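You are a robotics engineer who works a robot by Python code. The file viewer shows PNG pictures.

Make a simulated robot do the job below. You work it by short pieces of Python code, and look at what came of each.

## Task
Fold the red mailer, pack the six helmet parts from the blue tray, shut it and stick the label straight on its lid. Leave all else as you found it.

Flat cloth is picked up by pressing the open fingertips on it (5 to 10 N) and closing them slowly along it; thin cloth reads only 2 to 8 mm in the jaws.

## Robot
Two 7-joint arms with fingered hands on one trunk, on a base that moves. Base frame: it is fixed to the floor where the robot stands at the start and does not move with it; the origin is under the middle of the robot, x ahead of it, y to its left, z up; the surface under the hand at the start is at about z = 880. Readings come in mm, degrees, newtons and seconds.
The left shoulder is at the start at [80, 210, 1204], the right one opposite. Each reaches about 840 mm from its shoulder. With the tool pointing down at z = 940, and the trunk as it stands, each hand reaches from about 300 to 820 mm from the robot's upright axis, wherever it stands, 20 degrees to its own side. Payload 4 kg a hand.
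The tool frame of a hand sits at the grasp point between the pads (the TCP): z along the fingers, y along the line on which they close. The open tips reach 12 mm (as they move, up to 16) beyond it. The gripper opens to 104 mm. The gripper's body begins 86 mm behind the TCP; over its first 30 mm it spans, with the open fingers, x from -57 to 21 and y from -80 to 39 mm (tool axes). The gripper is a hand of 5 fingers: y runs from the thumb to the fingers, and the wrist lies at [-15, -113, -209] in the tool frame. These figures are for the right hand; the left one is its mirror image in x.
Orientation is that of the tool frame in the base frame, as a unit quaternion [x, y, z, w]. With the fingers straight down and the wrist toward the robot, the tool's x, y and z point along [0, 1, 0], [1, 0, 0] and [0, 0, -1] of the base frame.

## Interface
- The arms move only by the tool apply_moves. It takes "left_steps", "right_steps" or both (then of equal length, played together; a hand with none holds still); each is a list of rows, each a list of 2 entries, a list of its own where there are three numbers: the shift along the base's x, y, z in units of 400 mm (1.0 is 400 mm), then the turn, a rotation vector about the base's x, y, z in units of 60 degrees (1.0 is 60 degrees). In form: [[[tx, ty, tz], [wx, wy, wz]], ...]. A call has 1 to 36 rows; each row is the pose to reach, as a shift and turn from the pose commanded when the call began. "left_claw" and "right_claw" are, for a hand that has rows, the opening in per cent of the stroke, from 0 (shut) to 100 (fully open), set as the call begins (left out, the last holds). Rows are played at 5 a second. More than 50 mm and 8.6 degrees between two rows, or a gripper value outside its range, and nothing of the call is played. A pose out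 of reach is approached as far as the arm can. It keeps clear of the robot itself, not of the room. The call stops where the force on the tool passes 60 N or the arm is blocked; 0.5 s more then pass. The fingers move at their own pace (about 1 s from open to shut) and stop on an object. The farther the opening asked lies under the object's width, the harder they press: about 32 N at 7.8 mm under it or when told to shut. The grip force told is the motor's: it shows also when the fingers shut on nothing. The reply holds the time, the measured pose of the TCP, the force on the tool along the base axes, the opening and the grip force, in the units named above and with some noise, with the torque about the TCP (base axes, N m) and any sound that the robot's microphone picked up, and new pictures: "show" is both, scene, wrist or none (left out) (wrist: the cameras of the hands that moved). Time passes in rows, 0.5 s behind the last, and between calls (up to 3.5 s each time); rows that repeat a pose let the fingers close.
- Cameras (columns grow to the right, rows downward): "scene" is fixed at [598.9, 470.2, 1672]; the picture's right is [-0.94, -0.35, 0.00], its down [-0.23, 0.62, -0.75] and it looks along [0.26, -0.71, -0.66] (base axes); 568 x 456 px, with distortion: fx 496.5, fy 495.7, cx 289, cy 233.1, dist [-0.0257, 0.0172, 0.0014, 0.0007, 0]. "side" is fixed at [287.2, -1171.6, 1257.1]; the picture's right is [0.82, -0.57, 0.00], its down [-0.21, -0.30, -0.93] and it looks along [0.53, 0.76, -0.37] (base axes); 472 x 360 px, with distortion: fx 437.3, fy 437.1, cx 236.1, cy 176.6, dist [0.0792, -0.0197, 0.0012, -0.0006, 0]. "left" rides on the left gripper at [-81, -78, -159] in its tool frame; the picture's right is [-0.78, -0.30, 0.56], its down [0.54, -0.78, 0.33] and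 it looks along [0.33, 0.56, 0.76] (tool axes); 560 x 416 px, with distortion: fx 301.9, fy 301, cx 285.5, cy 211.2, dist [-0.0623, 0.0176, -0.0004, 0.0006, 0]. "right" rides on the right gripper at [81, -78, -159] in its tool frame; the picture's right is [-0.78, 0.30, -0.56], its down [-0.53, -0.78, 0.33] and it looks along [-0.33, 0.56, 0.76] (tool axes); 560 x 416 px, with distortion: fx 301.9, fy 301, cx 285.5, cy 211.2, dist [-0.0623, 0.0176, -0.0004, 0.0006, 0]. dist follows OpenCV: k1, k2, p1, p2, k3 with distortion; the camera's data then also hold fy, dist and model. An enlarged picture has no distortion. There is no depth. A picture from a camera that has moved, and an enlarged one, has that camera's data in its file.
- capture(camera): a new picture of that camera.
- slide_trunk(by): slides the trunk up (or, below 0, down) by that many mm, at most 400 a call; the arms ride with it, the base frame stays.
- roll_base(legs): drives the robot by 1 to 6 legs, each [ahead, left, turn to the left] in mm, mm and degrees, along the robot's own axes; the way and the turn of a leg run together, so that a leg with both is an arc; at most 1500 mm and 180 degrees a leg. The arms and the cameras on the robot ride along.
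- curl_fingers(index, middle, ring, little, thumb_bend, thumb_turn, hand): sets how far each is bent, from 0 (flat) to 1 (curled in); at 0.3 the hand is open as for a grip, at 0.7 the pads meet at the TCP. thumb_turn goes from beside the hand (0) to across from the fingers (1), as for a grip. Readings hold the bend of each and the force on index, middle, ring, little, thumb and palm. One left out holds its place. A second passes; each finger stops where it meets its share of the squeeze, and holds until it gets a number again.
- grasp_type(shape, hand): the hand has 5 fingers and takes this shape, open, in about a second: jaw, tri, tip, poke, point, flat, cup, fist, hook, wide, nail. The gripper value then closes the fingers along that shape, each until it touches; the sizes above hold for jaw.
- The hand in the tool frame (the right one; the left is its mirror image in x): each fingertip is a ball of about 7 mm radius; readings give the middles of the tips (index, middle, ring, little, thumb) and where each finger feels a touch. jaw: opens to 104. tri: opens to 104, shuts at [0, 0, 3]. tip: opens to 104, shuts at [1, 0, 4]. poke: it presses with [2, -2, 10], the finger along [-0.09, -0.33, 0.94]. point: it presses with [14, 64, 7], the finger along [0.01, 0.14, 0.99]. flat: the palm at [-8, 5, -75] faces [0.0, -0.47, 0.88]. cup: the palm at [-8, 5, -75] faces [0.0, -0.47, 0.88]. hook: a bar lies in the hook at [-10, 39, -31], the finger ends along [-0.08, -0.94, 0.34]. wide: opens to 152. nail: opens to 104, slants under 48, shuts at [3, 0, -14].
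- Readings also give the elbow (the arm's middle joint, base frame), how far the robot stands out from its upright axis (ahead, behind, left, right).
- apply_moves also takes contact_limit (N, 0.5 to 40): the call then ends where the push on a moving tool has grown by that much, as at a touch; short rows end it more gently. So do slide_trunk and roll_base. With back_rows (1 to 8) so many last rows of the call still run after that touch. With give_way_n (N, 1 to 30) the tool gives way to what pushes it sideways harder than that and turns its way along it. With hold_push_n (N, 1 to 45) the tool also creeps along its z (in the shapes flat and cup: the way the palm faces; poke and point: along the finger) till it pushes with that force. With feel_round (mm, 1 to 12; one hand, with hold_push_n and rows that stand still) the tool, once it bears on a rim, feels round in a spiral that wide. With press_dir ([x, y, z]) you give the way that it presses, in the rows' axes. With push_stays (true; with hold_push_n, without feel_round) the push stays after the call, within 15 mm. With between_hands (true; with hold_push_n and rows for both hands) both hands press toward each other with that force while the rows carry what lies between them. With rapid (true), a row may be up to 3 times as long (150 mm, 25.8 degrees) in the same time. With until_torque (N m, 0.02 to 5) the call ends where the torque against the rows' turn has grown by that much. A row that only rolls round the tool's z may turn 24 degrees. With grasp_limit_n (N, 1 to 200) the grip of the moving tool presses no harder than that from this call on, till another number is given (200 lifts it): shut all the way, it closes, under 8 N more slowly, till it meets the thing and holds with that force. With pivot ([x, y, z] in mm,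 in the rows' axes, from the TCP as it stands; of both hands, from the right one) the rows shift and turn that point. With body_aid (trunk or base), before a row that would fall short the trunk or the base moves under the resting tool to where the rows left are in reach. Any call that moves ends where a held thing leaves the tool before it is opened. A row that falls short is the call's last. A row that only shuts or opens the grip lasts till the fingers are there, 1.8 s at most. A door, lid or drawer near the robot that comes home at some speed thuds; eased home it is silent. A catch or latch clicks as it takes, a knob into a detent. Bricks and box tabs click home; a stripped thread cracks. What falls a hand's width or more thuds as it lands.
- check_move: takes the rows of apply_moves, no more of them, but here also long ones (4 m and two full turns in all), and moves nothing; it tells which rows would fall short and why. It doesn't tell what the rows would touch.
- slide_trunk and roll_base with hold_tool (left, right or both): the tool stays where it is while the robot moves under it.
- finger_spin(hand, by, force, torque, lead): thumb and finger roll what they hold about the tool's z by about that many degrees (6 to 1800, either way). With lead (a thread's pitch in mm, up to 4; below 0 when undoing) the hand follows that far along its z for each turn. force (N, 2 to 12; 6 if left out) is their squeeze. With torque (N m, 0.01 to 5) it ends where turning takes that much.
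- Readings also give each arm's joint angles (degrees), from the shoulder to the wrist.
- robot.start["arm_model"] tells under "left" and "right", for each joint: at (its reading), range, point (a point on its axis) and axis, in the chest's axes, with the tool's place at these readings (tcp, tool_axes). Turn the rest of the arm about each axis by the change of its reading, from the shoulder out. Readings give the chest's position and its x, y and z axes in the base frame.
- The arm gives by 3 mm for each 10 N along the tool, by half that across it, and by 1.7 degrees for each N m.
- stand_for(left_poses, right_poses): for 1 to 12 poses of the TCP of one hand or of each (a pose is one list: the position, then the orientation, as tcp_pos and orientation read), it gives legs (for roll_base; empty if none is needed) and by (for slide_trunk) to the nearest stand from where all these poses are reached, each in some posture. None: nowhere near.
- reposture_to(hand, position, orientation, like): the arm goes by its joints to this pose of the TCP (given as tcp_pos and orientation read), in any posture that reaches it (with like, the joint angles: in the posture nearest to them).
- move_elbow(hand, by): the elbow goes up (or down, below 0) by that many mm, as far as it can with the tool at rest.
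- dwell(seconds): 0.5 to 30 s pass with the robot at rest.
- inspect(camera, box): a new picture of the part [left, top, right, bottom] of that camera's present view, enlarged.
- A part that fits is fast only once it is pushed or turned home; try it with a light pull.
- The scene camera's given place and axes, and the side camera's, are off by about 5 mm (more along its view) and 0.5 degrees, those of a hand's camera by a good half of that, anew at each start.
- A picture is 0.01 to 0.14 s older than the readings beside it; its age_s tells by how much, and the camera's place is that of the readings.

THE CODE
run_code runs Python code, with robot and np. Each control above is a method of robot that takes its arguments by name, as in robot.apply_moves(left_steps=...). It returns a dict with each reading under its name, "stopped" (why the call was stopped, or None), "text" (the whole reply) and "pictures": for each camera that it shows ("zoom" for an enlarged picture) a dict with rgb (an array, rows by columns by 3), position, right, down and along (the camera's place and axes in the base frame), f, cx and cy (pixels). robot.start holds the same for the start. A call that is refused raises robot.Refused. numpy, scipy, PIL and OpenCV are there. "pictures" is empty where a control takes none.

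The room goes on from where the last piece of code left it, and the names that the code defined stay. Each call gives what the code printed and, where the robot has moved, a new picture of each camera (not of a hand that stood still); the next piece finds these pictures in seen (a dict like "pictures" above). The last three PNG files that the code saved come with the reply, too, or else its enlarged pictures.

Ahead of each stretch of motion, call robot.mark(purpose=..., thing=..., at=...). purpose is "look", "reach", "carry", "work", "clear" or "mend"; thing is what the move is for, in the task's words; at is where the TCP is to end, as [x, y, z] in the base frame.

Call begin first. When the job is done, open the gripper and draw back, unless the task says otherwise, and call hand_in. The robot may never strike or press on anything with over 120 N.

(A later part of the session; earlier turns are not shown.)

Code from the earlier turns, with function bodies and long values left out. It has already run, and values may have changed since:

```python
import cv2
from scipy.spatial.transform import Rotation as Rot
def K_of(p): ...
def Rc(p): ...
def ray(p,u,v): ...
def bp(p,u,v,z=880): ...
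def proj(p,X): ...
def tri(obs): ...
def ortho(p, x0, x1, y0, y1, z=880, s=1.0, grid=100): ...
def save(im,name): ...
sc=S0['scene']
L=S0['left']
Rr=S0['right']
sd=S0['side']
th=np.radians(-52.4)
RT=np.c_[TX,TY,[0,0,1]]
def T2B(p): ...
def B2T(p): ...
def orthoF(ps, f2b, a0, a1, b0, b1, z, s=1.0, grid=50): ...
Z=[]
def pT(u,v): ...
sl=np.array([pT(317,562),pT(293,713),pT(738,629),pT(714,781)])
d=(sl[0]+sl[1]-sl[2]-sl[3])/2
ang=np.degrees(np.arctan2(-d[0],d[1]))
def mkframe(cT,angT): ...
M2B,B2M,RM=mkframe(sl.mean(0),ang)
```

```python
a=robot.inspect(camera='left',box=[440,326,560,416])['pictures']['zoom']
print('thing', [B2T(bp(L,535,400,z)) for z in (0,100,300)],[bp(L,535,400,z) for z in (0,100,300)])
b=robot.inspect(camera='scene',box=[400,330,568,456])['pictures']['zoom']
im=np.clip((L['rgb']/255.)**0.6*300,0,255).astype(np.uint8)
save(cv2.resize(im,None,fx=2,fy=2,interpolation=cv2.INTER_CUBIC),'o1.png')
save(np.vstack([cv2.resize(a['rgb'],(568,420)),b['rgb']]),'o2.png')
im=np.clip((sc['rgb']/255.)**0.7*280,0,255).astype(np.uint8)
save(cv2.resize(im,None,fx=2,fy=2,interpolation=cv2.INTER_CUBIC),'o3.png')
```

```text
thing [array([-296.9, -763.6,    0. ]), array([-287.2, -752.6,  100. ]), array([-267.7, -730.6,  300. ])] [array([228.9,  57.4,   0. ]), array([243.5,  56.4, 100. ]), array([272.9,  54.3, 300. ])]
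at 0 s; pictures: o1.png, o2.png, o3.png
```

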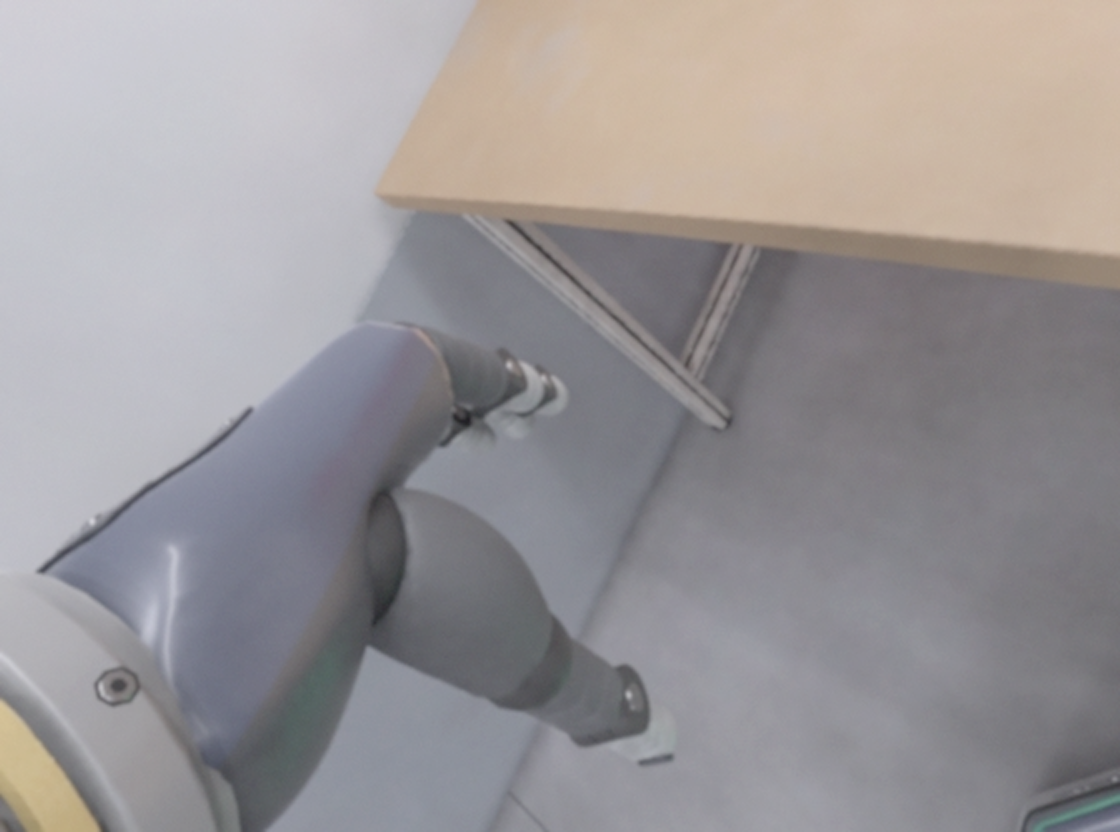

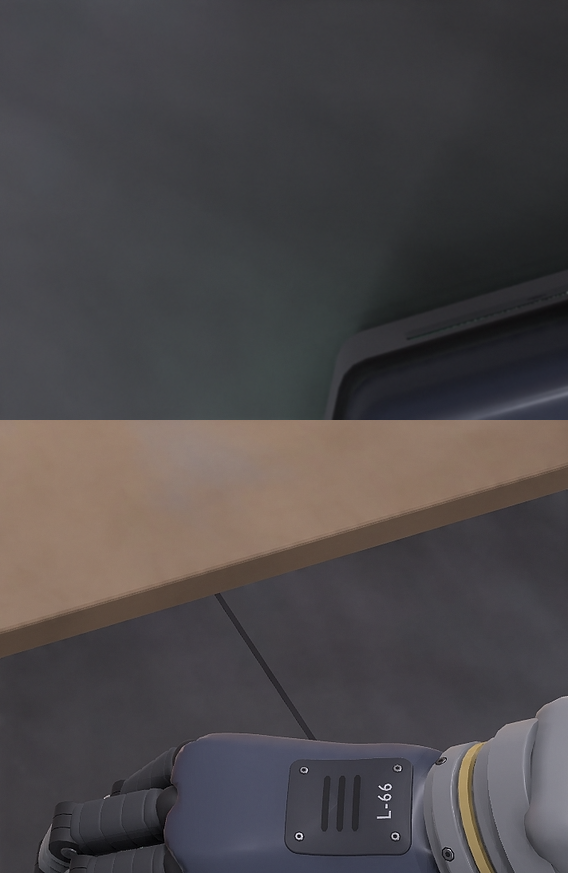

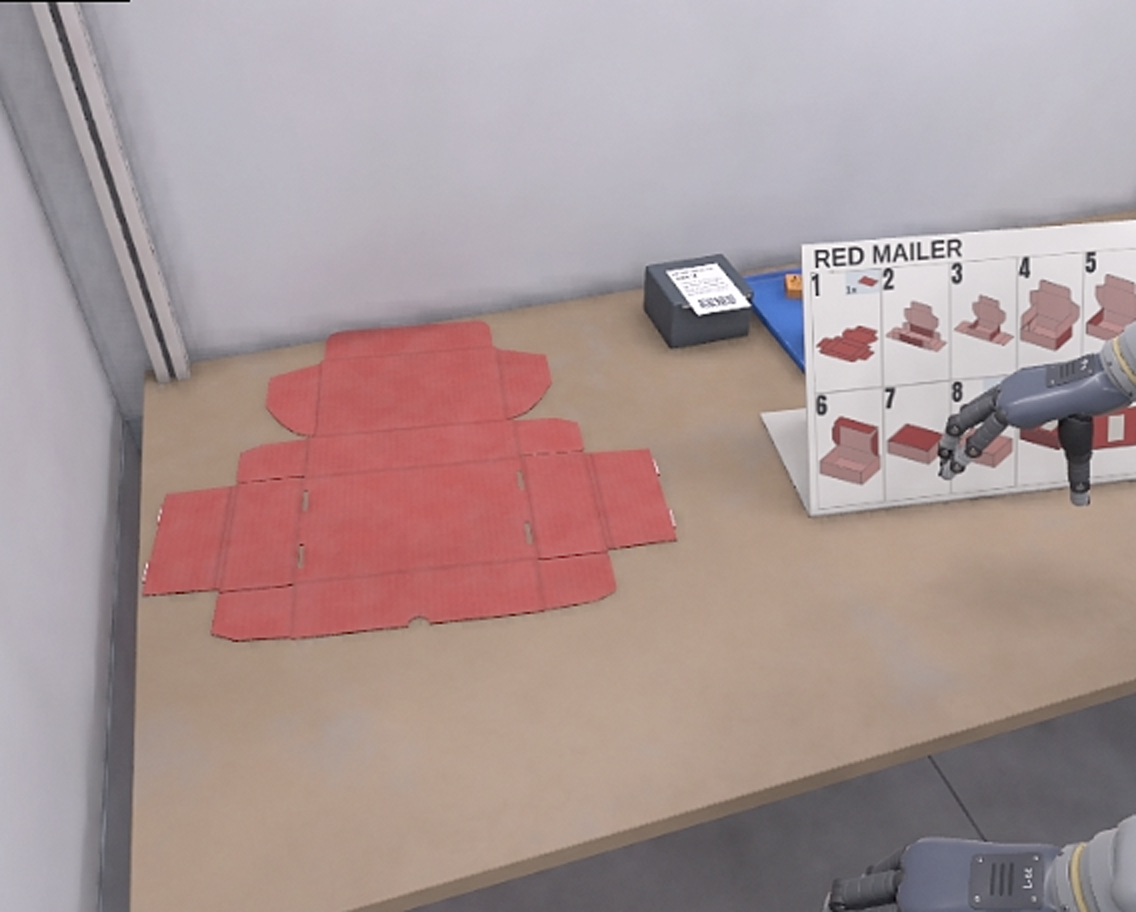

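```python
print('wall foot',[B2T(bp(L,u,v,0)) for u,v in [(250,402),(290,320),(335,225)]], [B2T(bp(sc,u,v,0)) for u,v in [(52,450),(57,340),(62,228)]])
print('leg foot',B2T(bp(L,360,212,0)))
X,res=tri([(sc,401.5,122),(sd,219,72.5),(Rr,535,127)]);print('board top left',B2T(X),res)
print('board foot left',B2T(bp(sc,405,257)),B2T(bp(Rr,288,200)))
print('board top right at same z',B2T(bp(sd,12,129,X[2])))
# label corners
zl=robot.inspect(camera='scene',box=[315,115,405,190])['pictures']['zoom']
zl2=robot.inspect(camera='side',box=[300,165,410,255])['pictures']['zoom']
AM=robot.start['arm_model']
def fk(side,q):
    m=AM[side]; pts=np.array(m['point'],float); ax=np.array(m['axis'],float); ax/=np.linalg.norm(ax,axis=1)[:,None]
    R=np.eye(3); t=np.zeros(3); P=[];A=[]
    for i in range(7):
        p=R@pts[i]+t; a=R@ax[i]; P.append(p);A.append(a)
        Ri=Rot.from_rotvec(a*np.radians(q[i]-m['at'][i])).as_matrix()
        R=Ri@R; t=Ri@(t-p)+p
    return R@np.array(m['tcp'])+t, R@np.array(m['tool_axes']).T, np.array(P),np.array(A)
for s in ('left','right'):
    p,R,P,A=fk(s,AM[s]['at']); print(s,np.linalg.norm(np.diff(P,axis=0),axis=1),(P-p)@R)
```

```text
wall foot [array([-906.4,   60.8,    0. ]), array([-508.1,   58. ,    0. ]), array([-44.3,  57.9,   0. ])] [array([589.1, 324.6,   0. ]), array([1070.8,  325.1,   -0. ]), array([1815.5,  328. ,    0. ])]
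leg foot [ 48.1 -27.2   0. ]
board top left [ 446.  -733.1 1145.3] [5.2 1.6 4.2]
board foot left [ 306.  -717.4  880. ] [ 294.7 -710.7  880. ]
board top right at same z [  390.7 -1147.   1145.3]
left [ 70.   90.  210.9  98.  204.   70. ] [[  83.4 -394.4 -263.8]
 [  83.4 -394.5 -193.8]
 [  74.9 -342.5 -120.8]
 [  59.4 -237.1   61.2]
 [  47.7 -209.2  -32. ]
 [  15.  -113.5 -209.2]
 [  15.1  -71.3 -153.3]]
right [ 70.   90.  211.   98.1 203.9  70. ] [[ 111.2 -372.5 -229.4]
 [ 111.3 -372.5 -159.4]
 [  64.9 -327.8  -96.6]
 [ -39.4 -238.    63.4]
 [ -24.2 -208.4  -29. ]
 [ -15.  -113.4 -209.2]
 [ -14.9  -71.3 -153.3]]
at 0 s; pictures: 031_zoom.png, 032_zoom.png
```

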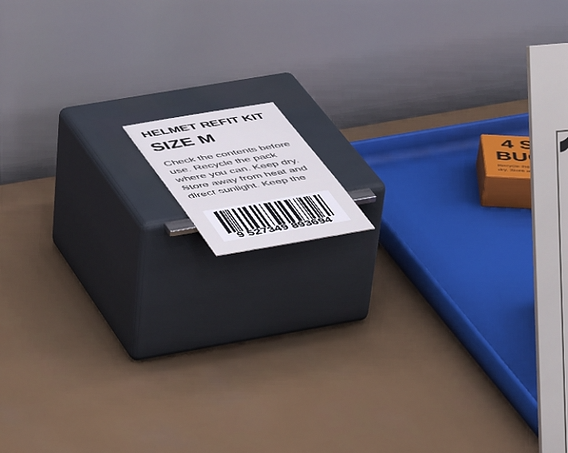

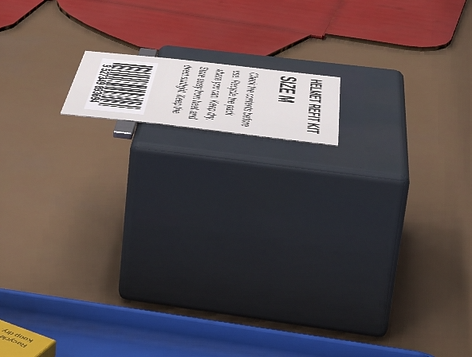

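```python
for nm,a,b in [('front-left',(216,256),(86,51)),('front-right',(375,229),(62,115)),('back-left',(123,125),(339,71)),('back-right',(273,101),(337,145))]:
    X,res=tri([(zl,*a),(zl2,*b)]);print(nm,B2T(X),res)
st=robot.start
def tool(st,s):
    return np.array(st[s+'_tcp_pos'],float),Rot.from_quat(st[s+'_orientation']).as_matrix()
p,R=tool(st,'right')
h1=robot.inspect(camera='scene',box=[460,165,568,260])['pictures']['zoom']
h2=robot.inspect(camera='side',box=[0,20,110,130])['pictures']['zoom']
def draw_pts(pic,pts,scale=2,col=(255,0,0),labels=None):
    im=cv2.resize(pic['rgb'],None,fx=scale,fy=scale,interpolation=cv2.INTER_CUBIC)
    for i,uv in enumerate(proj(pic,pts)):
        c=tuple(int(round(x)) for x in (uv+0.5)*scale-0.5); cv2.circle(im,c,3,col,-1)
        if labels: cv2.putText(im,str(labels[i]),(c[0]+4,c[1]),0,0.4,(255,255,0),1)
    return im
tips=np.array(st['right_fingertips'])@R.T+p
save(draw_pts(h1,tips),'o1.png');save(draw_pts(h2,tips),'o2.png')
# side view in the tool's y-z plane, through the index finger
def f2b(P): # a=-z, b=y
    return np.c_[P[:,2],P[:,1],-P[:,0]]@R.T+p
save(orthoF([sc,h1],f2b,-30,220,-180,100,5,s=3,grid=20),'o3.png')
```

```text
front-left [ 625.2 -704.3  956.6] [0.6 0.6]
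front-right [ 625.6 -781.1  956.3] [0.3 0.3]
back-left [ 737.2 -703.5  960.3] [0.6 0.6]
back-right [ 738.2 -780.5  958.7] [1.4 1.4]
at 0 s; pictures: o1.png, o2.png, o3.png
```

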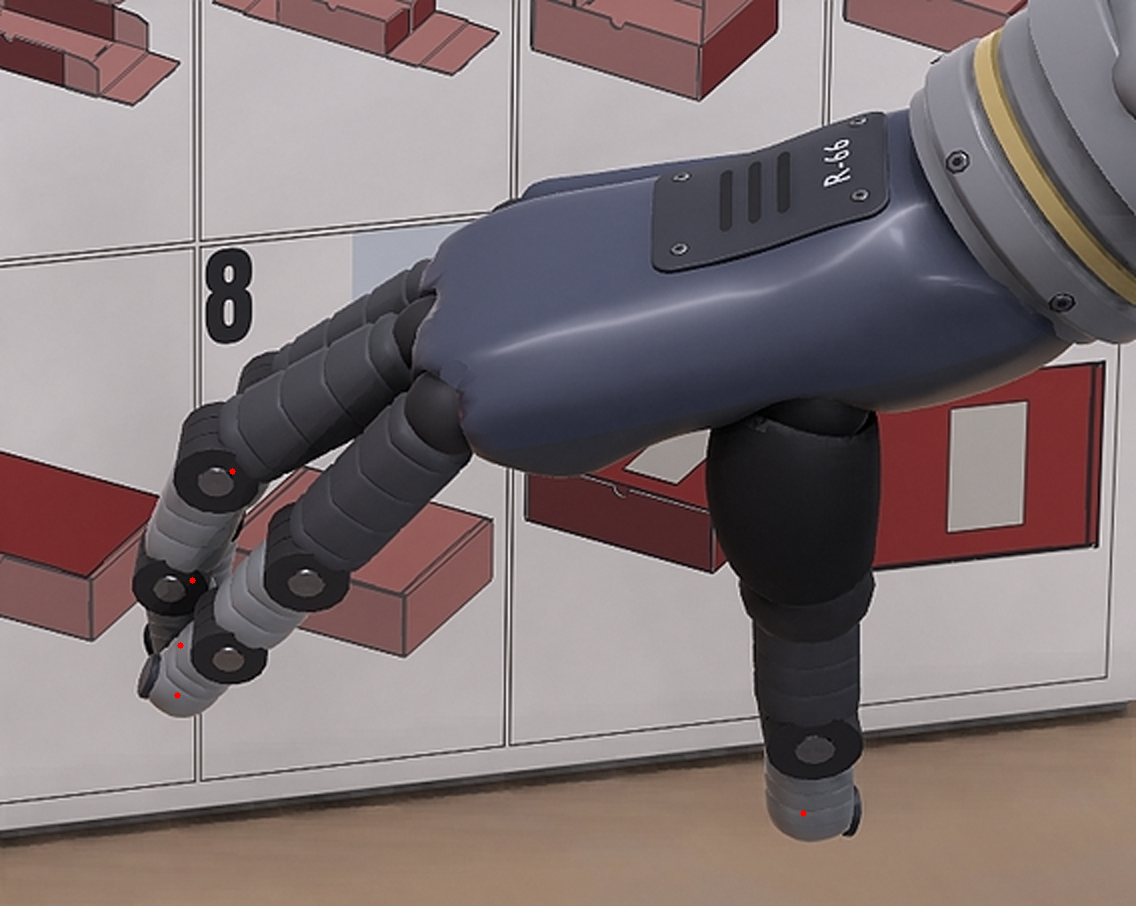

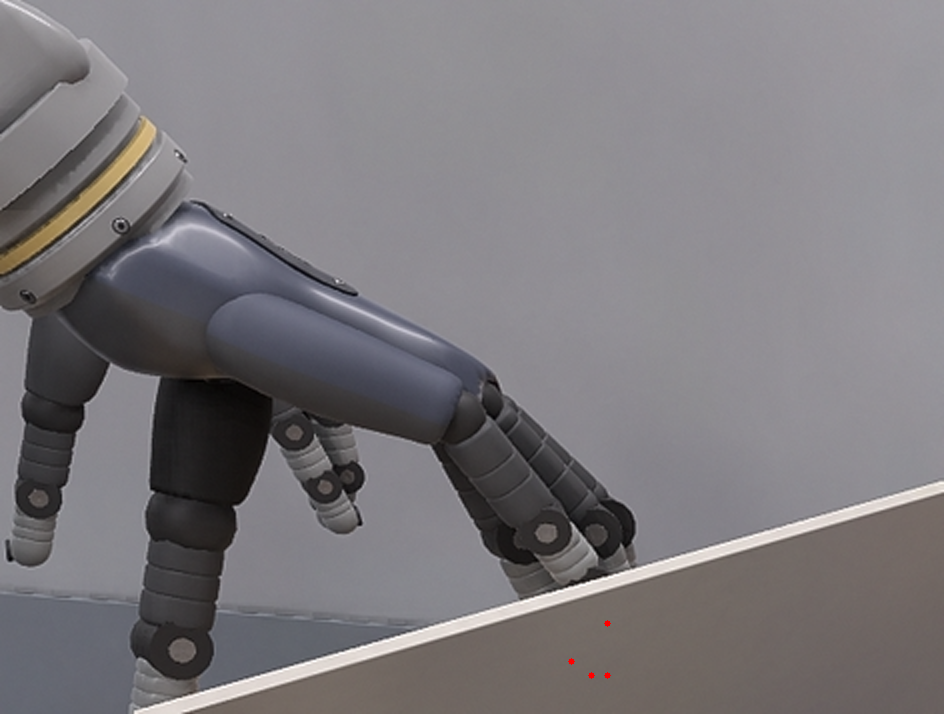

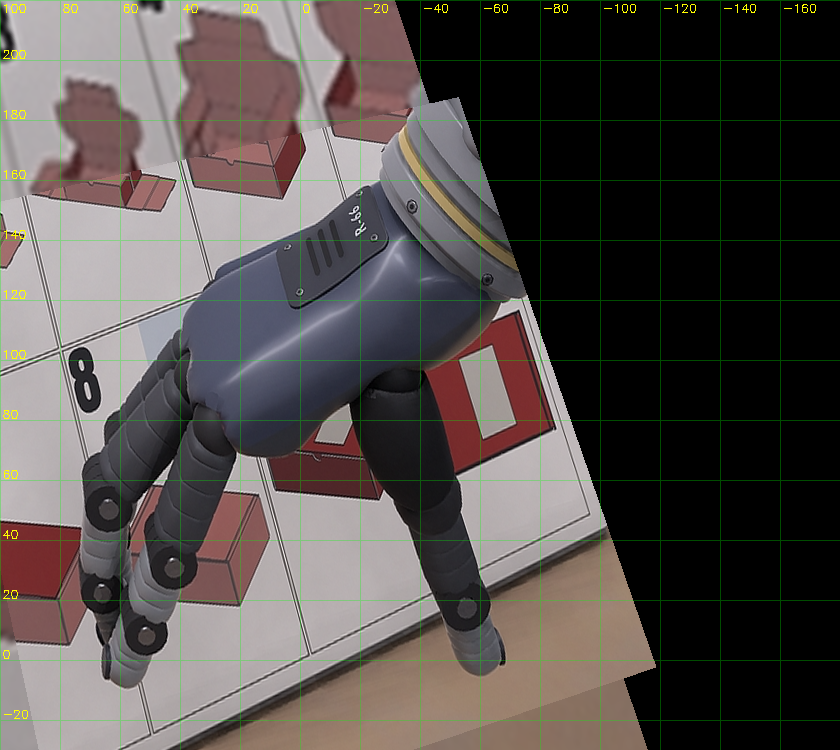

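```python
from scipy.optimize import least_squares
from scipy.spatial.transform import Slerp
R0=np.array([[0,1,0],[1,0,0],[0,0,-1.]]).T   # tool down, wrist toward robot, in a frame with x ahead
def ori(yaw=0,pitch=0,roll=0):
    # in table axes. pitch>0: fingers tip forward (wrist lower); roll>0 about ahead axis; yaw>0 to the left
    return Rot.from_euler('z',yaw,degrees=True).as_matrix()@Rot.from_euler('x',roll,degrees=True).as_matrix()@Rot.from_euler('y',-pitch,degrees=True).as_matrix()@R0
def ik(side,p,R,q0,w=0.02,qn=None):
    rg=np.array(AM[side]['range']); q0=np.clip(np.array(q0,float),rg[:,0]+.5,rg[:,1]-.5)
    qn=q0 if qn is None else qn
    def f(q):
        pp,RR,_,_=fk(side,q)
        return np.r_[pp-p,200*Rot.from_matrix(RR@R.T).as_rotvec(),w*(q-qn)]
    s=least_squares(f,q0,bounds=(rg[:,0],rg[:,1]),max_nfev=60)
    return s.x,np.linalg.norm(s.fun[:3]),np.degrees(np.linalg.norm(s.fun[3:6])/200)
def test(side,pT_,RT_,stand,q0=None,pr=True,nm=''):
    # stand: a,b,heading,chest z
    Rz=Rot.from_euler('z',stand[2],degrees=True).as_matrix(); o=np.array([stand[0],stand[1],stand[3]])
    q0=q0 if q0 is not None else ([15,35,0,90,0,-80,0] if side=='left' else [15,35,0,90,0,-80,0])
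    q,e,ea=ik(side,Rz.T@(np.array(pT_)-o),Rz.T@RT_,q0)
    P=fk(side,q)[2]@Rz.T+o
    if pr: print(nm,side,'err %.0f %.0f'%(e,ea),q.round(0),'elbow',P[3].round(0),'wrist',P[5].round(0))
    return q,e,ea,P
for zc in (1204,1300,1380):
  stand=(-380,-500,0,zc); print(stand)
  test('left',(370,-280,895),ori(-9),stand,nm='touch')
  test('left',(60,-480,895),ori(0),stand,nm='pulled')
  test('right',(-40,-560,880),ori(20,30),stand,nm='front')
  test('left',(125,-200,895),ori(-90,30),stand,nm='side under')
  test('left',(125,-360,930),ori(-90,0),stand,nm='side pinch')
  test('right',(125,-780,895),ori(90,30),stand,nm='side under')
  test('right',(300,-640,895),ori(30,0),stand,nm='back')
print(proj(sc,L['position']),proj(sc,Rr['position']),proj(sd,Rr['position']),proj(sd,L['position']))
```

```text
(-380, -500, 0, 1204)
touch left err 0 0 [  4.  66.   1.  27.   9. -58. -16.] elbow [ -37. -271. 1065.] wrist [ 260. -247. 1104.]
pulled left err 0 0 [-17.  19. -21. 108. -16. -96.  34.] elbow [-224. -306.  915.] wrist [ -53. -465. 1104.]
front right err 0 0 [ -6. -41. -16. 129.  -8. -22.  -3.] elbow [-511. -738.  989.] wrist [-225. -643. 1004.]
side under left err 0 0 [  39.   54.  -19.   34.   78. -115. -105.] elbow [-126. -137. 1014.] wrist [ 140.    3. 1020.]
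side pinch left err 0 0 [   9.   44.   -6.   76.   46. -115.  -73.] elbow [-111. -256.  975.] wrist [ 140. -247. 1139.]
side under right err 0 0 [  37.   51.  -15.   39.   76. -115. -102.] elbow [-128. -847. 1003.] wrist [ 140. -983. 1019.]
back right err 0 0 [  1.  53.  -3.  52.  20. -72. -30.] elbow [ -76. -715. 1008.] wrist [ 209. -710. 1104.]
(-380, -500, 0, 1300)
touch left err 0 0 [  4.  68.   5.   5.   8. -38. -21.] elbow [ -32. -272. 1171.] wrist [ 260. -247. 1104.]
pulled left err 0 0 [-14.   9. -24.  98. -19. -77.  38.] elbow [-274. -288. 1001.] wrist [ -53. -465. 1104.]
front right err 0 0 [ -7. -38. -13. 110.  -4.  -5.  -4.] elbow [-501. -739. 1076.] wrist [-225. -643. 1004.]
side under left err 0 0 [  33.   61.   25.    2.   28. -106. -130.] elbow [ -85. -158. 1140.] wrist [ 139.    2. 1020.]
side pinch left err 0 0 [  10.   36.   -7.   69.   42. -103.  -84.] elbow [-145. -260. 1046.] wrist [ 140. -247. 1139.]
side under right err 0 0 [  29.   55.   21.   13.   35. -109. -126.] elbow [ -92. -818. 1115.] wrist [ 140. -983. 1019.]
back right err 0 0 [  1.  49.  -1.  41.  22. -58. -36.] elbow [ -91. -712. 1087.] wrist [ 209. -710. 1104.]
(-380, -500, 0, 1380)
touch left err 20 4 [  4.  62.   8.   2.   9. -25. -25.] elbow [ -48. -275. 1221.] wrist [ 229. -253. 1107.]
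pulled left err 0 0 [-13.   5. -24.  86. -22. -62.  43.] elbow [-292. -283. 1080.] wrist [ -53. -465. 1104.]
front right err 0 0 [ -7. -33. -12.  92.  -4.   7.  -3.] elbow [-479. -735. 1138.] wrist [-225. -643. 1004.]
side under left err 18 6 [  33.   55.   25.    2.   27.  -97. -136.] elbow [-101. -168. 1193.] wrist [ 111.  -15. 1045.]
side pinch left err 0 0 [  8.  33.  -5.  58.  40. -93. -93.] elbow [-159. -266. 1117.] wrist [ 140. -247. 1139.]
side under right err 14 5 [  31.   54.   25.    2.   28.  -96. -135.] elbow [ -99. -823. 1191.] wrist [ 116. -969. 1040.]
back right err 0 0 [ -1.  51.   5.  22.  23. -43. -46.] elbow [ -83. -704. 1176.] wrist [ 209. -710. 1104.]
[[572.9 370.9]] [[586.3 209.7]] [[-27.3  31.8]] [[-28.1  40.4]]
at 0 s; pictures: none, as the robot has not moved
```

```python
last=robot.start
def show(r,hands=('left','right'),full=False):
    global last
    last=r
    print('t',r['time'],'stopped',r['stopped'],{k:r[k] for k in r if 'sound' in k or 'heard' in k})
    for s in hands:
        p,R=tool(r,s); Rt=RT.T@R
        e=Rot.from_matrix(Rt@R0.T).as_euler('ZXY',degrees=True)
        print(' ',s,'T',B2T(p),'yaw,pitch,roll',np.array([e[0],-e[2],e[1]]),'F',np.array(r[s+'_ft_force'])@RT,'gap',r[s+'_finger_gap'],'grip',r[s+'_grasp_force'],'ff',r[s+'_finger forces'],'elbow',B2T(r[s+'_elbow']).round(0),'q',np.round(r[s+'_joint angles']))
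    if full: print(r['text'])
def base_T(r=None):
    x,y,h=(r or last)['robot x, y, heading']; p=B2T([x,y,0]); return np.array([p[0],p[1],h-np.degrees(th)])
def leg_to(a,b,h,cur=None):
    c=base_T() if cur is None else cur; d=np.array([a-c[0],b-c[1]]); hh=np.radians(c[2]); dt=np.radians(h-c[2])
    d=np.array([[np.cos(hh),np.sin(hh)],[-np.sin(hh),np.cos(hh)]])@d
    if abs(dt)>1e-4:
        V=np.array([[np.sin(dt),-(1-np.cos(dt))],[1-np.cos(dt),np.sin(dt)]])/dt; d=np.linalg.solve(V,d)
    return [float(d[0]),float(d[1]),float(np.degrees(dt))]
print(base_T(),leg_to(-335,-490,0))
robot.mark(purpose='reach',thing='red mailer',at=T2B([145,-365,1090]).tolist())
r=robot.slide_trunk(by=80); show(r)
r=robot.roll_base(legs=[leg_to(-335,-490,0)]); show(r,full=True); print(base_T())
```

```text
[-387.6 -977.9   52.7] [273.2325914904322, 428.85817987385764, -52.699999999999996]
t 1.5 stopped None {}
  left T [-200.  -524.4 1089.8] yaw,pitch,roll [52.4 -0.2 -0.1] F [-0.1 -0.1  0. ] gap 103.4 grip 0.1 ff [0.0, 0.0, 0.1, 0.1, 0.0, 0.0] elbow [-395. -678. 1027.] q [  -9.   36.   -5.  115.   -6. -114.   10.]
  right T [ 142.3 -815.9 1122.6] yaw,pitch,roll [52.2 -0.   0. ] F [ 0.  -0.3 -0.3] gap 103.7 grip 0.0 ff [0.0, 0.0, 0.0, 0.0, 0.0, 0.0] elbow [   24. -1028.  1063.] q [  46.   46.  -24.  114.   34. -115.    3.]
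t 4.9 stopped None {}
  left T [ 145.5 -377.1 1089.2] yaw,pitch,roll [-0.  -0.2  0.1] F [0.  0.5 0.4] gap 103.4 grip 0.1 ff [0.1, 0.0, 0.0, 0.0, 0.0, 0.0] elbow [ -95. -318. 1028.] q [  -9.   36.   -5.  115.   -6. -114.   10.]
  right T [ 122.1 -826.  1124.3] yaw,pitch,roll [-0.2 -0.2  0.2] F [-0.2  0.2  0.2] gap 103.7 grip 0.1 ff [0.0, 0.1, 0.0, 0.1, 0.1, 0.0] elbow [-118. -864. 1062.] q [  46.   46.  -24.  114.   34. -115.    3.]
time: 4.9
left_tcp_pos: [805.0, -57.4, 1089.2]
left_orientation: [0.947, 0.322, 0.0, -0.002]
left_ft_force: [0.4, 0.3, 0.4]
left_wrist_torque: [-0.03, 0.03, 0.02]
left_finger_gap: 103.4
left_grasp_force: 0.1
left_shape: jaw
left_bend: [0.3, 0.3, 0.3, 0.3, 0.3, 0.97]
left_finger forces: [0.1, 0.0, 0.0, 0.0, 0.0, 0.0]
left_fingertips: [[-6.2, 58.9, 2.9], [11.5, 58.8, 3.7], [27.9, 59.8, 0.4], [43.5, 56.6, -18.6], [0.9, -59.2, 1.8]]
left_joint angles: [-9.4, 36.0, -5.2, 114.8, -6.3, -114.5, 10.1]
left_elbow: [704.9, 168.8, 1028.3]
right_tcp_pos: [435.1, -312.7, 1124.3]
right_orientation: [0.947, 0.321, 0.001, -0.002]
right_ft_force: [0.0, 0.3, 0.2]
right_wrist_torque: [0.0, -0.02, 0.01]
right_finger_gap: 103.7
right_grasp_force: 0.1
right_shape: jaw
right_bend: [0.3, 0.3, 0.3, 0.3, 0.3, 0.97]
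right_finger forces: [0.0, 0.1, 0.0, 0.1, 0.1, 0.0]
right_fingertips: [[6.0, 58.4, 2.9], [-11.0, 59.1, 3.7], [-28.3, 59.1, -0.1], [-42.9, 56.7, -18.5], [0.9, -59.3, 1.7]]
right_joint angles: [45.9, 45.9, -23.6, 114.0, 34.3, -115.3, 3.0]
right_elbow: [258.2, -145.9, 1061.7]
trunk travel left (down, up): [-659.0, 181.0]
robot x, y, heading: [413.3, 247.0, -52.6]
stands out: [554.0, 270.0, 284.0, 428.0]
chest position: [415.5, 241.5, 1284.3]
chest axes: [[0.6092, -0.793, -0.0027], [0.793, 0.6092, 0.0002], [0.0015, -0.0023, 1.0]]
[-334.6 -501.7   -0.2]
at 5 s; pictures: scene, right, left, side
```

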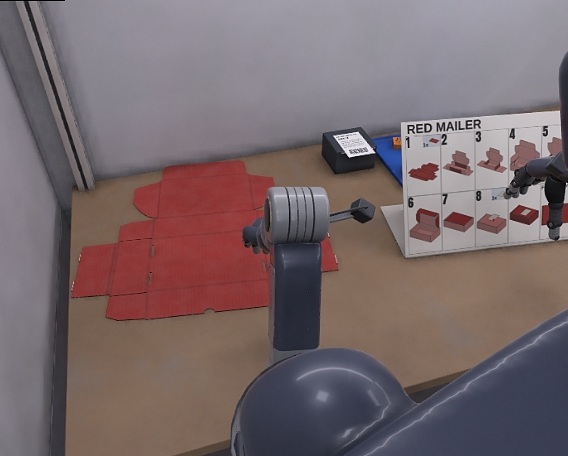

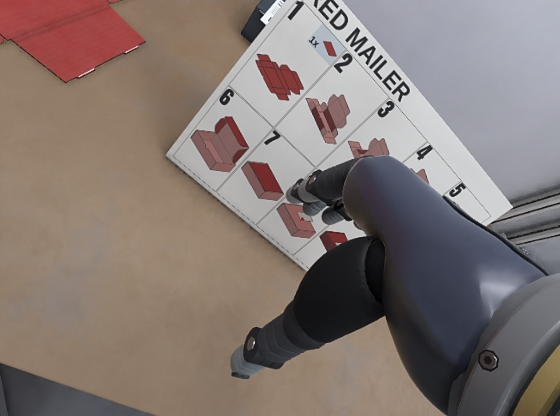

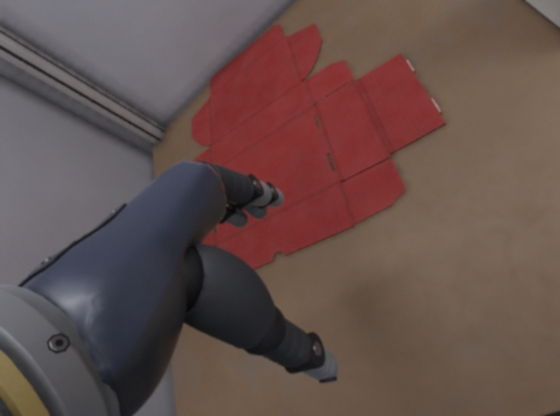

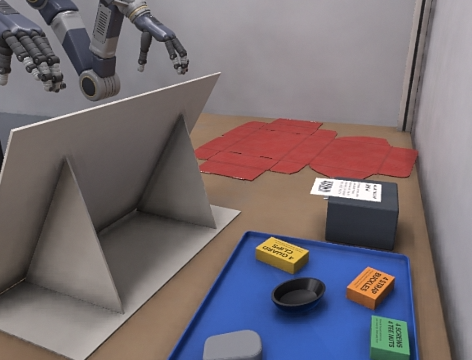

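```python
def bright(im,g=0.7,k=290): return np.clip((im/255.)**g*k,0,255).astype(np.uint8)
save(bright(orthoF([seen['left']],M2B,-200,420,-320,320,883,s=1.5,grid=50)),'o1.png')
zz=robot.inspect(camera='scene',box=[470,180,568,255])['pictures']['zoom']
z2_=robot.inspect(camera='right',box=[440,150,560,300])['pictures']['zoom']
save(np.hstack([cv2.resize(zz['rgb'],(590,450)),cv2.resize(z2_['rgb'],(360,450))]),'o2.png')
save(bright(orthoF([seen['right']],T2B,-100,900,-1900,-300,880,s=0.6,grid=100)),'o3.png')
```

```text
at 5 s; pictures: o1.png, o2.png, o3.png
```

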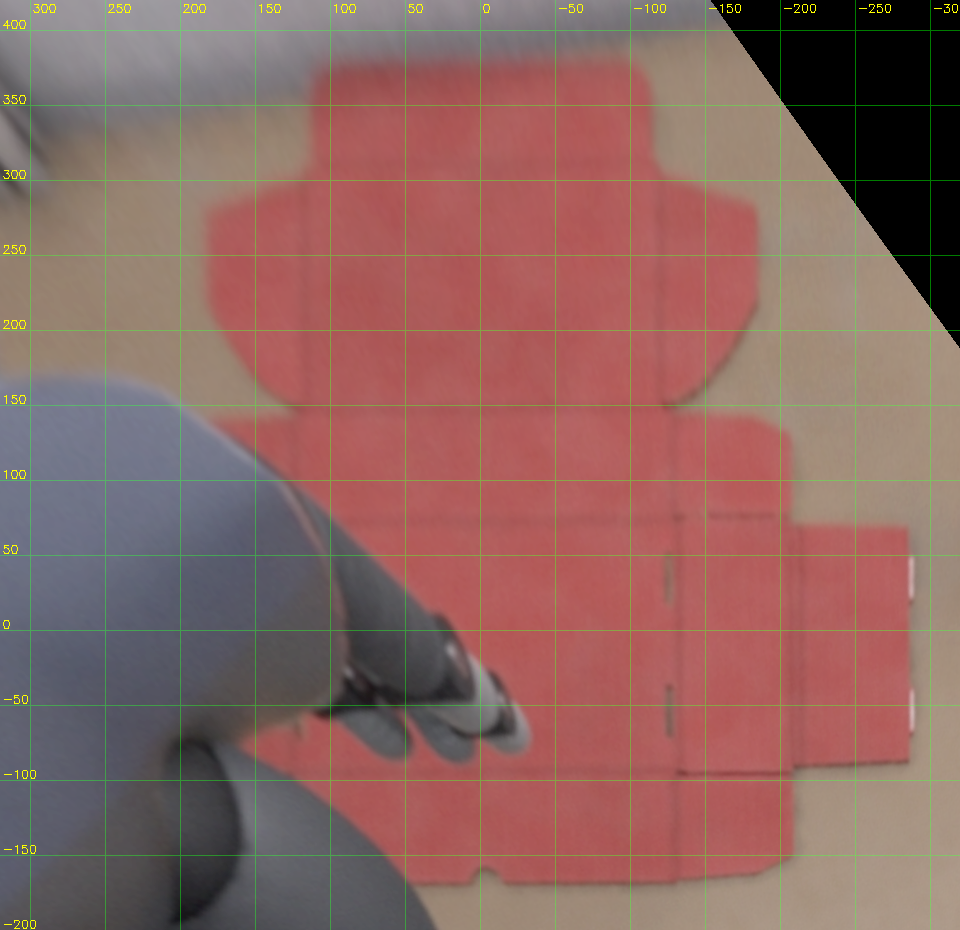

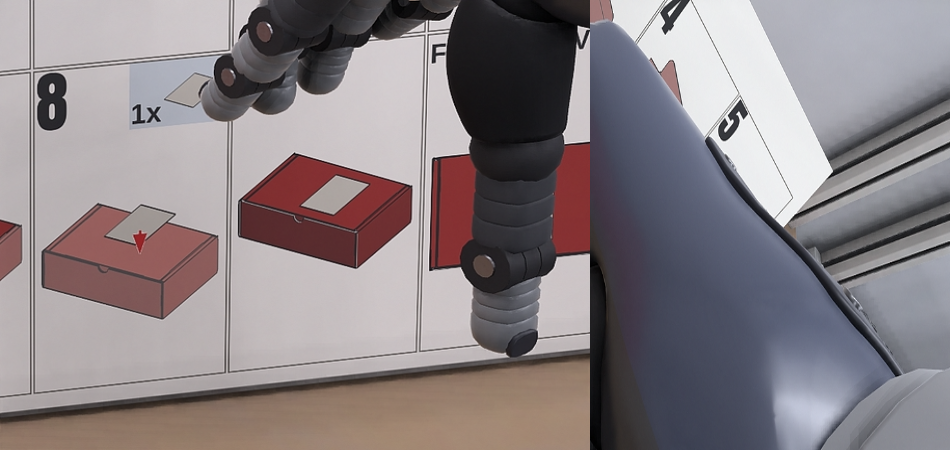

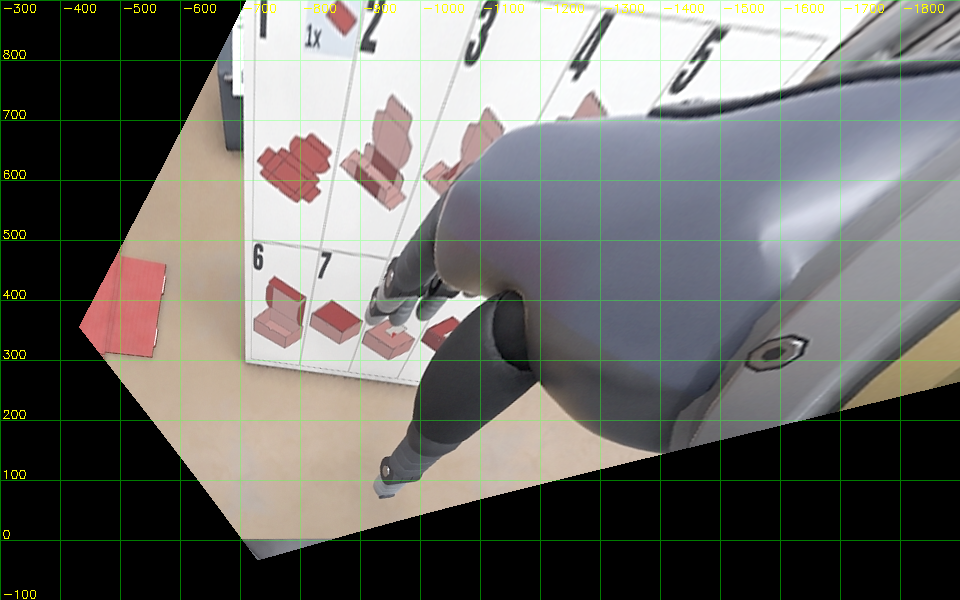

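```python
from scipy.interpolate import PchipInterpolator
cmd={}
def sync(s,r=None):
    p,R=tool(r or last,s); cmd[s]=(B2T(p),RT.T@R)
sync('left');sync('right')
def path(s,wps,step=40,astep=7.0,n=None,smooth=True,ease=True):
    # wps: list of (pos,R) in table axes, R None keeps the last
    P=[cmd[s][0]];Rs=[cmd[s][1]]
    for p,R in wps: P.append(np.array(p,float)); Rs.append(Rs[-1] if R is None else R)
    P=np.array(P);RR=Rot.from_matrix(np.array(Rs))
    d=np.maximum(np.linalg.norm(np.diff(P,axis=0),axis=1)/step,np.degrees((RR[1:]*RR[:-1].inv()).magnitude())/astep)+1e-3
    t=np.r_[0,np.cumsum(d)]
    tf=np.linspace(0,t[-1],400)
    Pf=PchipInterpolator(t,P)(tf) if smooth and len(P)>2 else np.array([np.interp(tf,t,P[:,i]) for i in range(3)]).T
    Rf=Slerp(t,RR)(tf)
    df=np.maximum(np.linalg.norm(np.diff(Pf,axis=0),axis=1)/step,np.degrees((Rf[1:]*Rf[:-1].inv()).magnitude())/astep)+1e-9
    sf=np.r_[0,np.cumsum(df)]
    if n is None: n=max(1,int(np.ceil(sf[-1]*(1.25 if ease and sf[-1]>2 else 1))))
    u=np.arange(1,n+1)/n
    if ease and n>2: u=u-0.2*np.sin(2*np.pi*u)/(2*np.pi)
    tt=np.clip(np.interp(u*sf[-1],sf,tf),0,t[-1])
    Po=np.array([np.interp(tt,tf,Pf[:,i]) for i in range(3)]).T
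    return list(zip(Po,Slerp(t,RR)(tt).as_matrix()))
def rows(s,poses):
    p0,Rr0=cmd[s]
    return [[(RT@(p-p0)/400).tolist(),(RT@Rot.from_matrix(R@Rr0.T).as_rotvec()/np.radians(60)).tolist()] for p,R in poses]
def play(left=None,right=None,lc=None,rc=None,check=False,quiet=False,**kw):
    n=max(len(x) for x in (left,right) if x); a={}
    for s,x,c in (('left',left,lc),('right',right,rc)):
        if x:
            x=list(x)+[x[-1]]*(n-len(x)); a[s+'_steps']=rows(s,x)
            if c is not None and not check: a[s+'_claw']=c
    if check:
        r=robot.check_move(**a); print(r['text']); return r
    r=robot.apply_moves(**a,**kw)
    for s,x in (('left',left),('right',right)):
        if x:
            p,R=tool(r,s); p=B2T(p); R=RT.T@R
            F=np.array(r[s+'_ft_force'])@RT; fz=R[:,2]*(F@R[:,2]); pc=p-0.3*fz-0.15*(F-fz)
            e=np.linalg.norm(pc-x[-1][0]); ea=np.degrees(Rot.from_matrix(R@x[-1][1].T).magnitude())
            if r['stopped'] or any(k in kw for k in('hold_push_n','give_way_n')) or e>4 or ea>3:
                if not r['stopped']: print('  off',s,p-x[-1][0],'ang %.1f'%ea)
                cmd[s]=(pc,R if (ea>1.5 or r['stopped']) else x[-1][1])
            else: cmd[s]=x[-1]
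    show(r,hands=[s for s,x in (('left',left),('right',right)) if x] if not quiet else [])
    return r
def go(left=None,right=None,step=40,astep=7.0,smooth=True,ease=True,hold=0,**kw):
    ps={s:path(s,w,step,astep,smooth=smooth,ease=ease) for s,w in (('left',left),('right',right)) if w}
    n=max(len(x) for x in ps.values())
    ps={s:path(s,w,step,astep,n=n,smooth=smooth,ease=ease) for s,w in (('left',left),('right',right)) if w}
    for s in ps: ps[s]+= [ps[s][-1]]*hold
    return play(**ps,**kw)
def mark(pu,th_,at): robot.mark(purpose=pu,thing=th_,at=[float(x) for x in T2B(at)])
class Fr:
    def __init__(s,a,b,ang,z=0):
        s.o=np.array([a,b,z],float); s.ang=ang; s.R=Rot.from_euler('z',ang,degrees=True).as_matrix()
    def __call__(s,*p):
        p=np.array(p[0] if len(p)==1 else p,float); return p@s.R.T+s.o
    def inv(s,p): return (np.array(p,float)-s.o)@s.R
    def ori(s,yaw=0,pitch=0,roll=0): return s.R@ori(yaw,pitch,roll)
    def toB(s,p): return T2B(s(p))
M=Fr(428,-283,-9.1)
pt=M(-35,15,912); Rt=M.ori(0,1)
go(left=[(pt+[-30,-10,50],Rt),(pt,Rt),(pt-[0,0,24],Rt)],check=True)
```

```text
every row is in reach
left fingertips at the last pose, as now bent (base frame): [[1069.0, -238.0, 887.0], [1085.0, -231.0, 886.0], [1100.0, -224.0, 890.0], [1112.0, -214.0, 909.0], [1019.0, -133.0, 886.0]]
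at 5 s; pictures: scene, side
```

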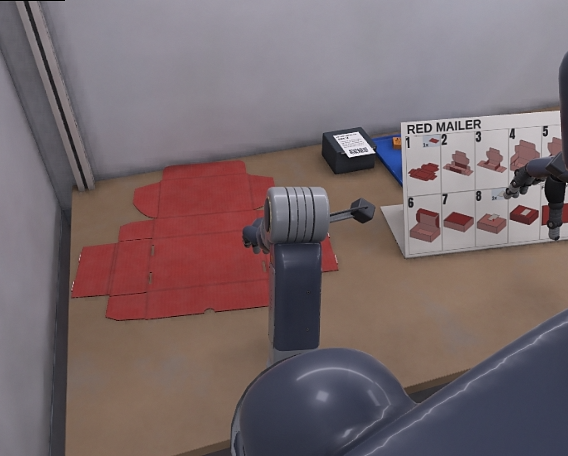

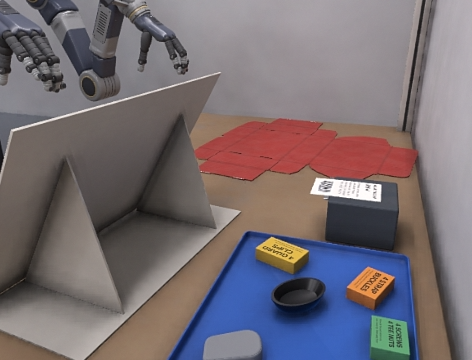

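```python
pt=M(-30,15,908)
mark('reach','red mailer',pt-[0,0,16])
r=go(left=[(pt+[-50,-20,60],Rt),(pt,Rt)])
r=go(left=[(pt-[0,0,26],Rt)],step=4,ease=False,contact_limit=6)
print(r['text'])
```

```text
t 8.2 stopped None {}
  left T [ 400.9 -263.2  907.9] yaw,pitch,roll [-8.9  1.3 -0.1] F [0.5 0.9 0.8] gap 103.4 grip 0.0 ff [0.0, 0.1, 0.0, 0.0, 0.1, 0.0] elbow [ -15. -268. 1099.] q [  6.  56.   2.  33.  11. -53. -21.]
t 10.2 stopped stopped in row 7 (left hand): the force on the tool changed by as much as was asked; the commanded pose now lies on the row's line, as far along as the tool got {}
  left T [ 399.7 -262.3  892.4] yaw,pitch,roll [-8.7  1.6  0.2] F [0.  0.2 1.7] gap 98.3 grip 0.1 ff [0.0, 0.8, 0.0, 0.0, 1.2, 0.0] elbow [ -18. -270. 1100.] q [  6.  56.   2.  31.  11. -50. -21.]
time: 10.2
left_tcp_pos: [1051.1, -188.7, 892.4]
left_orientation: [0.968, 0.249, 0.005, 0.013]
left_ft_force: [0.2, 0.1, 1.7]
left_wrist_torque: [0.02, 0.02, -0.04]
left_finger_gap: 98.3
left_grasp_force: 0.1
left_shape: jaw
left_bend: [0.3, 0.3, 0.3, 0.3, 0.34, 0.97]
left_finger forces: [0.0, 0.8, 0.0, 0.0, 1.2, 0.0]
left_fingertips: [[-6.2, 58.9, 2.9], [11.5, 58.8, 3.7], [27.9, 59.8, 0.4], [43.5, 56.6, -18.6], [-0.5, -60.0, 0.3]]
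left_touch: [-, [8.7, 62.3, 12.3], -, -, [-0.5, -60.1, 8.0]]
left_joint angles: [6.2, 55.9, 2.2, 30.6, 11.1, -49.6, -21.3]
left_elbow: [789.8, 137.4, 1099.8]
right_tcp_pos: [435.8, -312.2, 1124.5]
right_orientation: [0.947, 0.321, 0.001, -0.001]
right_ft_force: [0.0, 0.0, -0.1]
right_wrist_torque: [-0.04, -0.01, -0.03]
right_finger_gap: 103.7
right_grasp_force: 0.0
right_shape: jaw
right_bend: [0.3, 0.3, 0.3, 0.3, 0.3, 0.97]
right_finger forces: [0.0, 0.0, 0.0, 0.0, 0.0, 0.0]
right_fingertips: [[6.0, 58.4, 2.9], [-11.0, 59.1, 3.7], [-28.3, 59.1, -0.1], [-42.9, 56.7, -18.5], [0.9, -59.3, 1.7]]
right_joint angles: [46.0, 45.9, -23.6, 114.2, 34.3, -115.3, 3.0]
right_elbow: [258.2, -145.9, 1061.7]
left joints allow a turn about the tool's z of: [20.0, -60.0]
trunk travel left (down, up): [-659.0, 181.0]
robot x, y, heading: [413.4, 247.1, -52.6]
stands out: [809.0, 270.0, 319.0, 429.0]
chest position: [415.2, 241.4, 1284.2]
chest axes: [[0.6091, -0.7931, -0.0026], [0.7931, 0.6091, 0.0006], [0.0011, -0.0024, 1.0]]
stopped in row 7 (left hand): the force on the tool changed by as much as was asked; the commanded pose now lies on the row's line, as far along as the tool got
at 10 s; pictures: scene, left, side
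```

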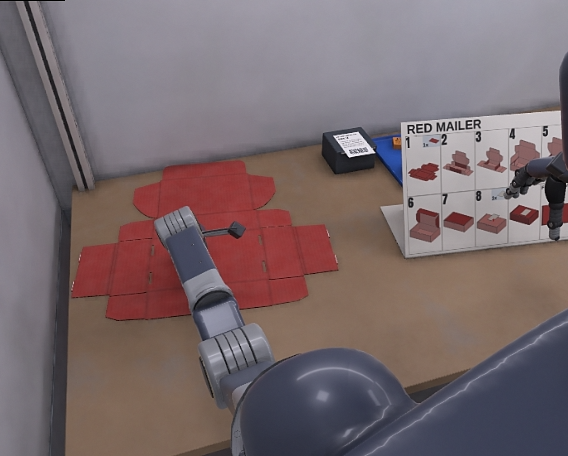

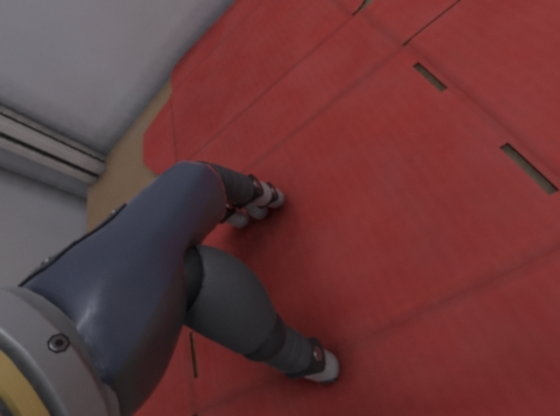

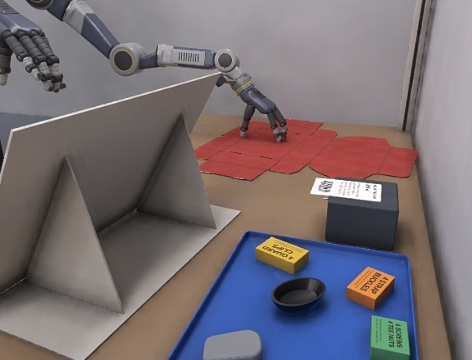

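```python
M=Fr(427,-283,-9.1)
pl=M.inv(cmd['left'][0]); Rl=M.R.T@cmd['left'][1]; print(pl)
Mm=Fr(260,-360,-4); M1=Fr(142,-480,0)
mark('carry','red mailer',M1(pl))
r=go(left=[(Mm(pl),Mm.R@Rl),(M1(pl),M1.R@Rl)],step=24,hold_push_n=7)
print(r['left_touch'] if 'left_touch' in r else '', r['left_bend'])
```

```text
[-30.2  16.1 891.9]
  off left [ 0.1 -0.6 -1.2] ang 0.9
t 14.4 stopped None {}
  left T [ 111.9 -464.4  890.7] yaw,pitch,roll [0.4 2.5 0.2] F [2.1 1.9 7.5] gap 98.6 grip 0.0 ff [0.0, 17.5, 0.1, 0.0, 0.9, 0.0] elbow [-241. -292.  982.] q [-21.   6. -12. 103. -21. -75.  34.]
[None, [10.9, 61.6, 11.3], None, None, [-0.3, -59.8, 8.3]] [0.3, 0.31, 0.3, 0.3, 0.34, 0.97]
at 14 s; pictures: scene, left, side
```

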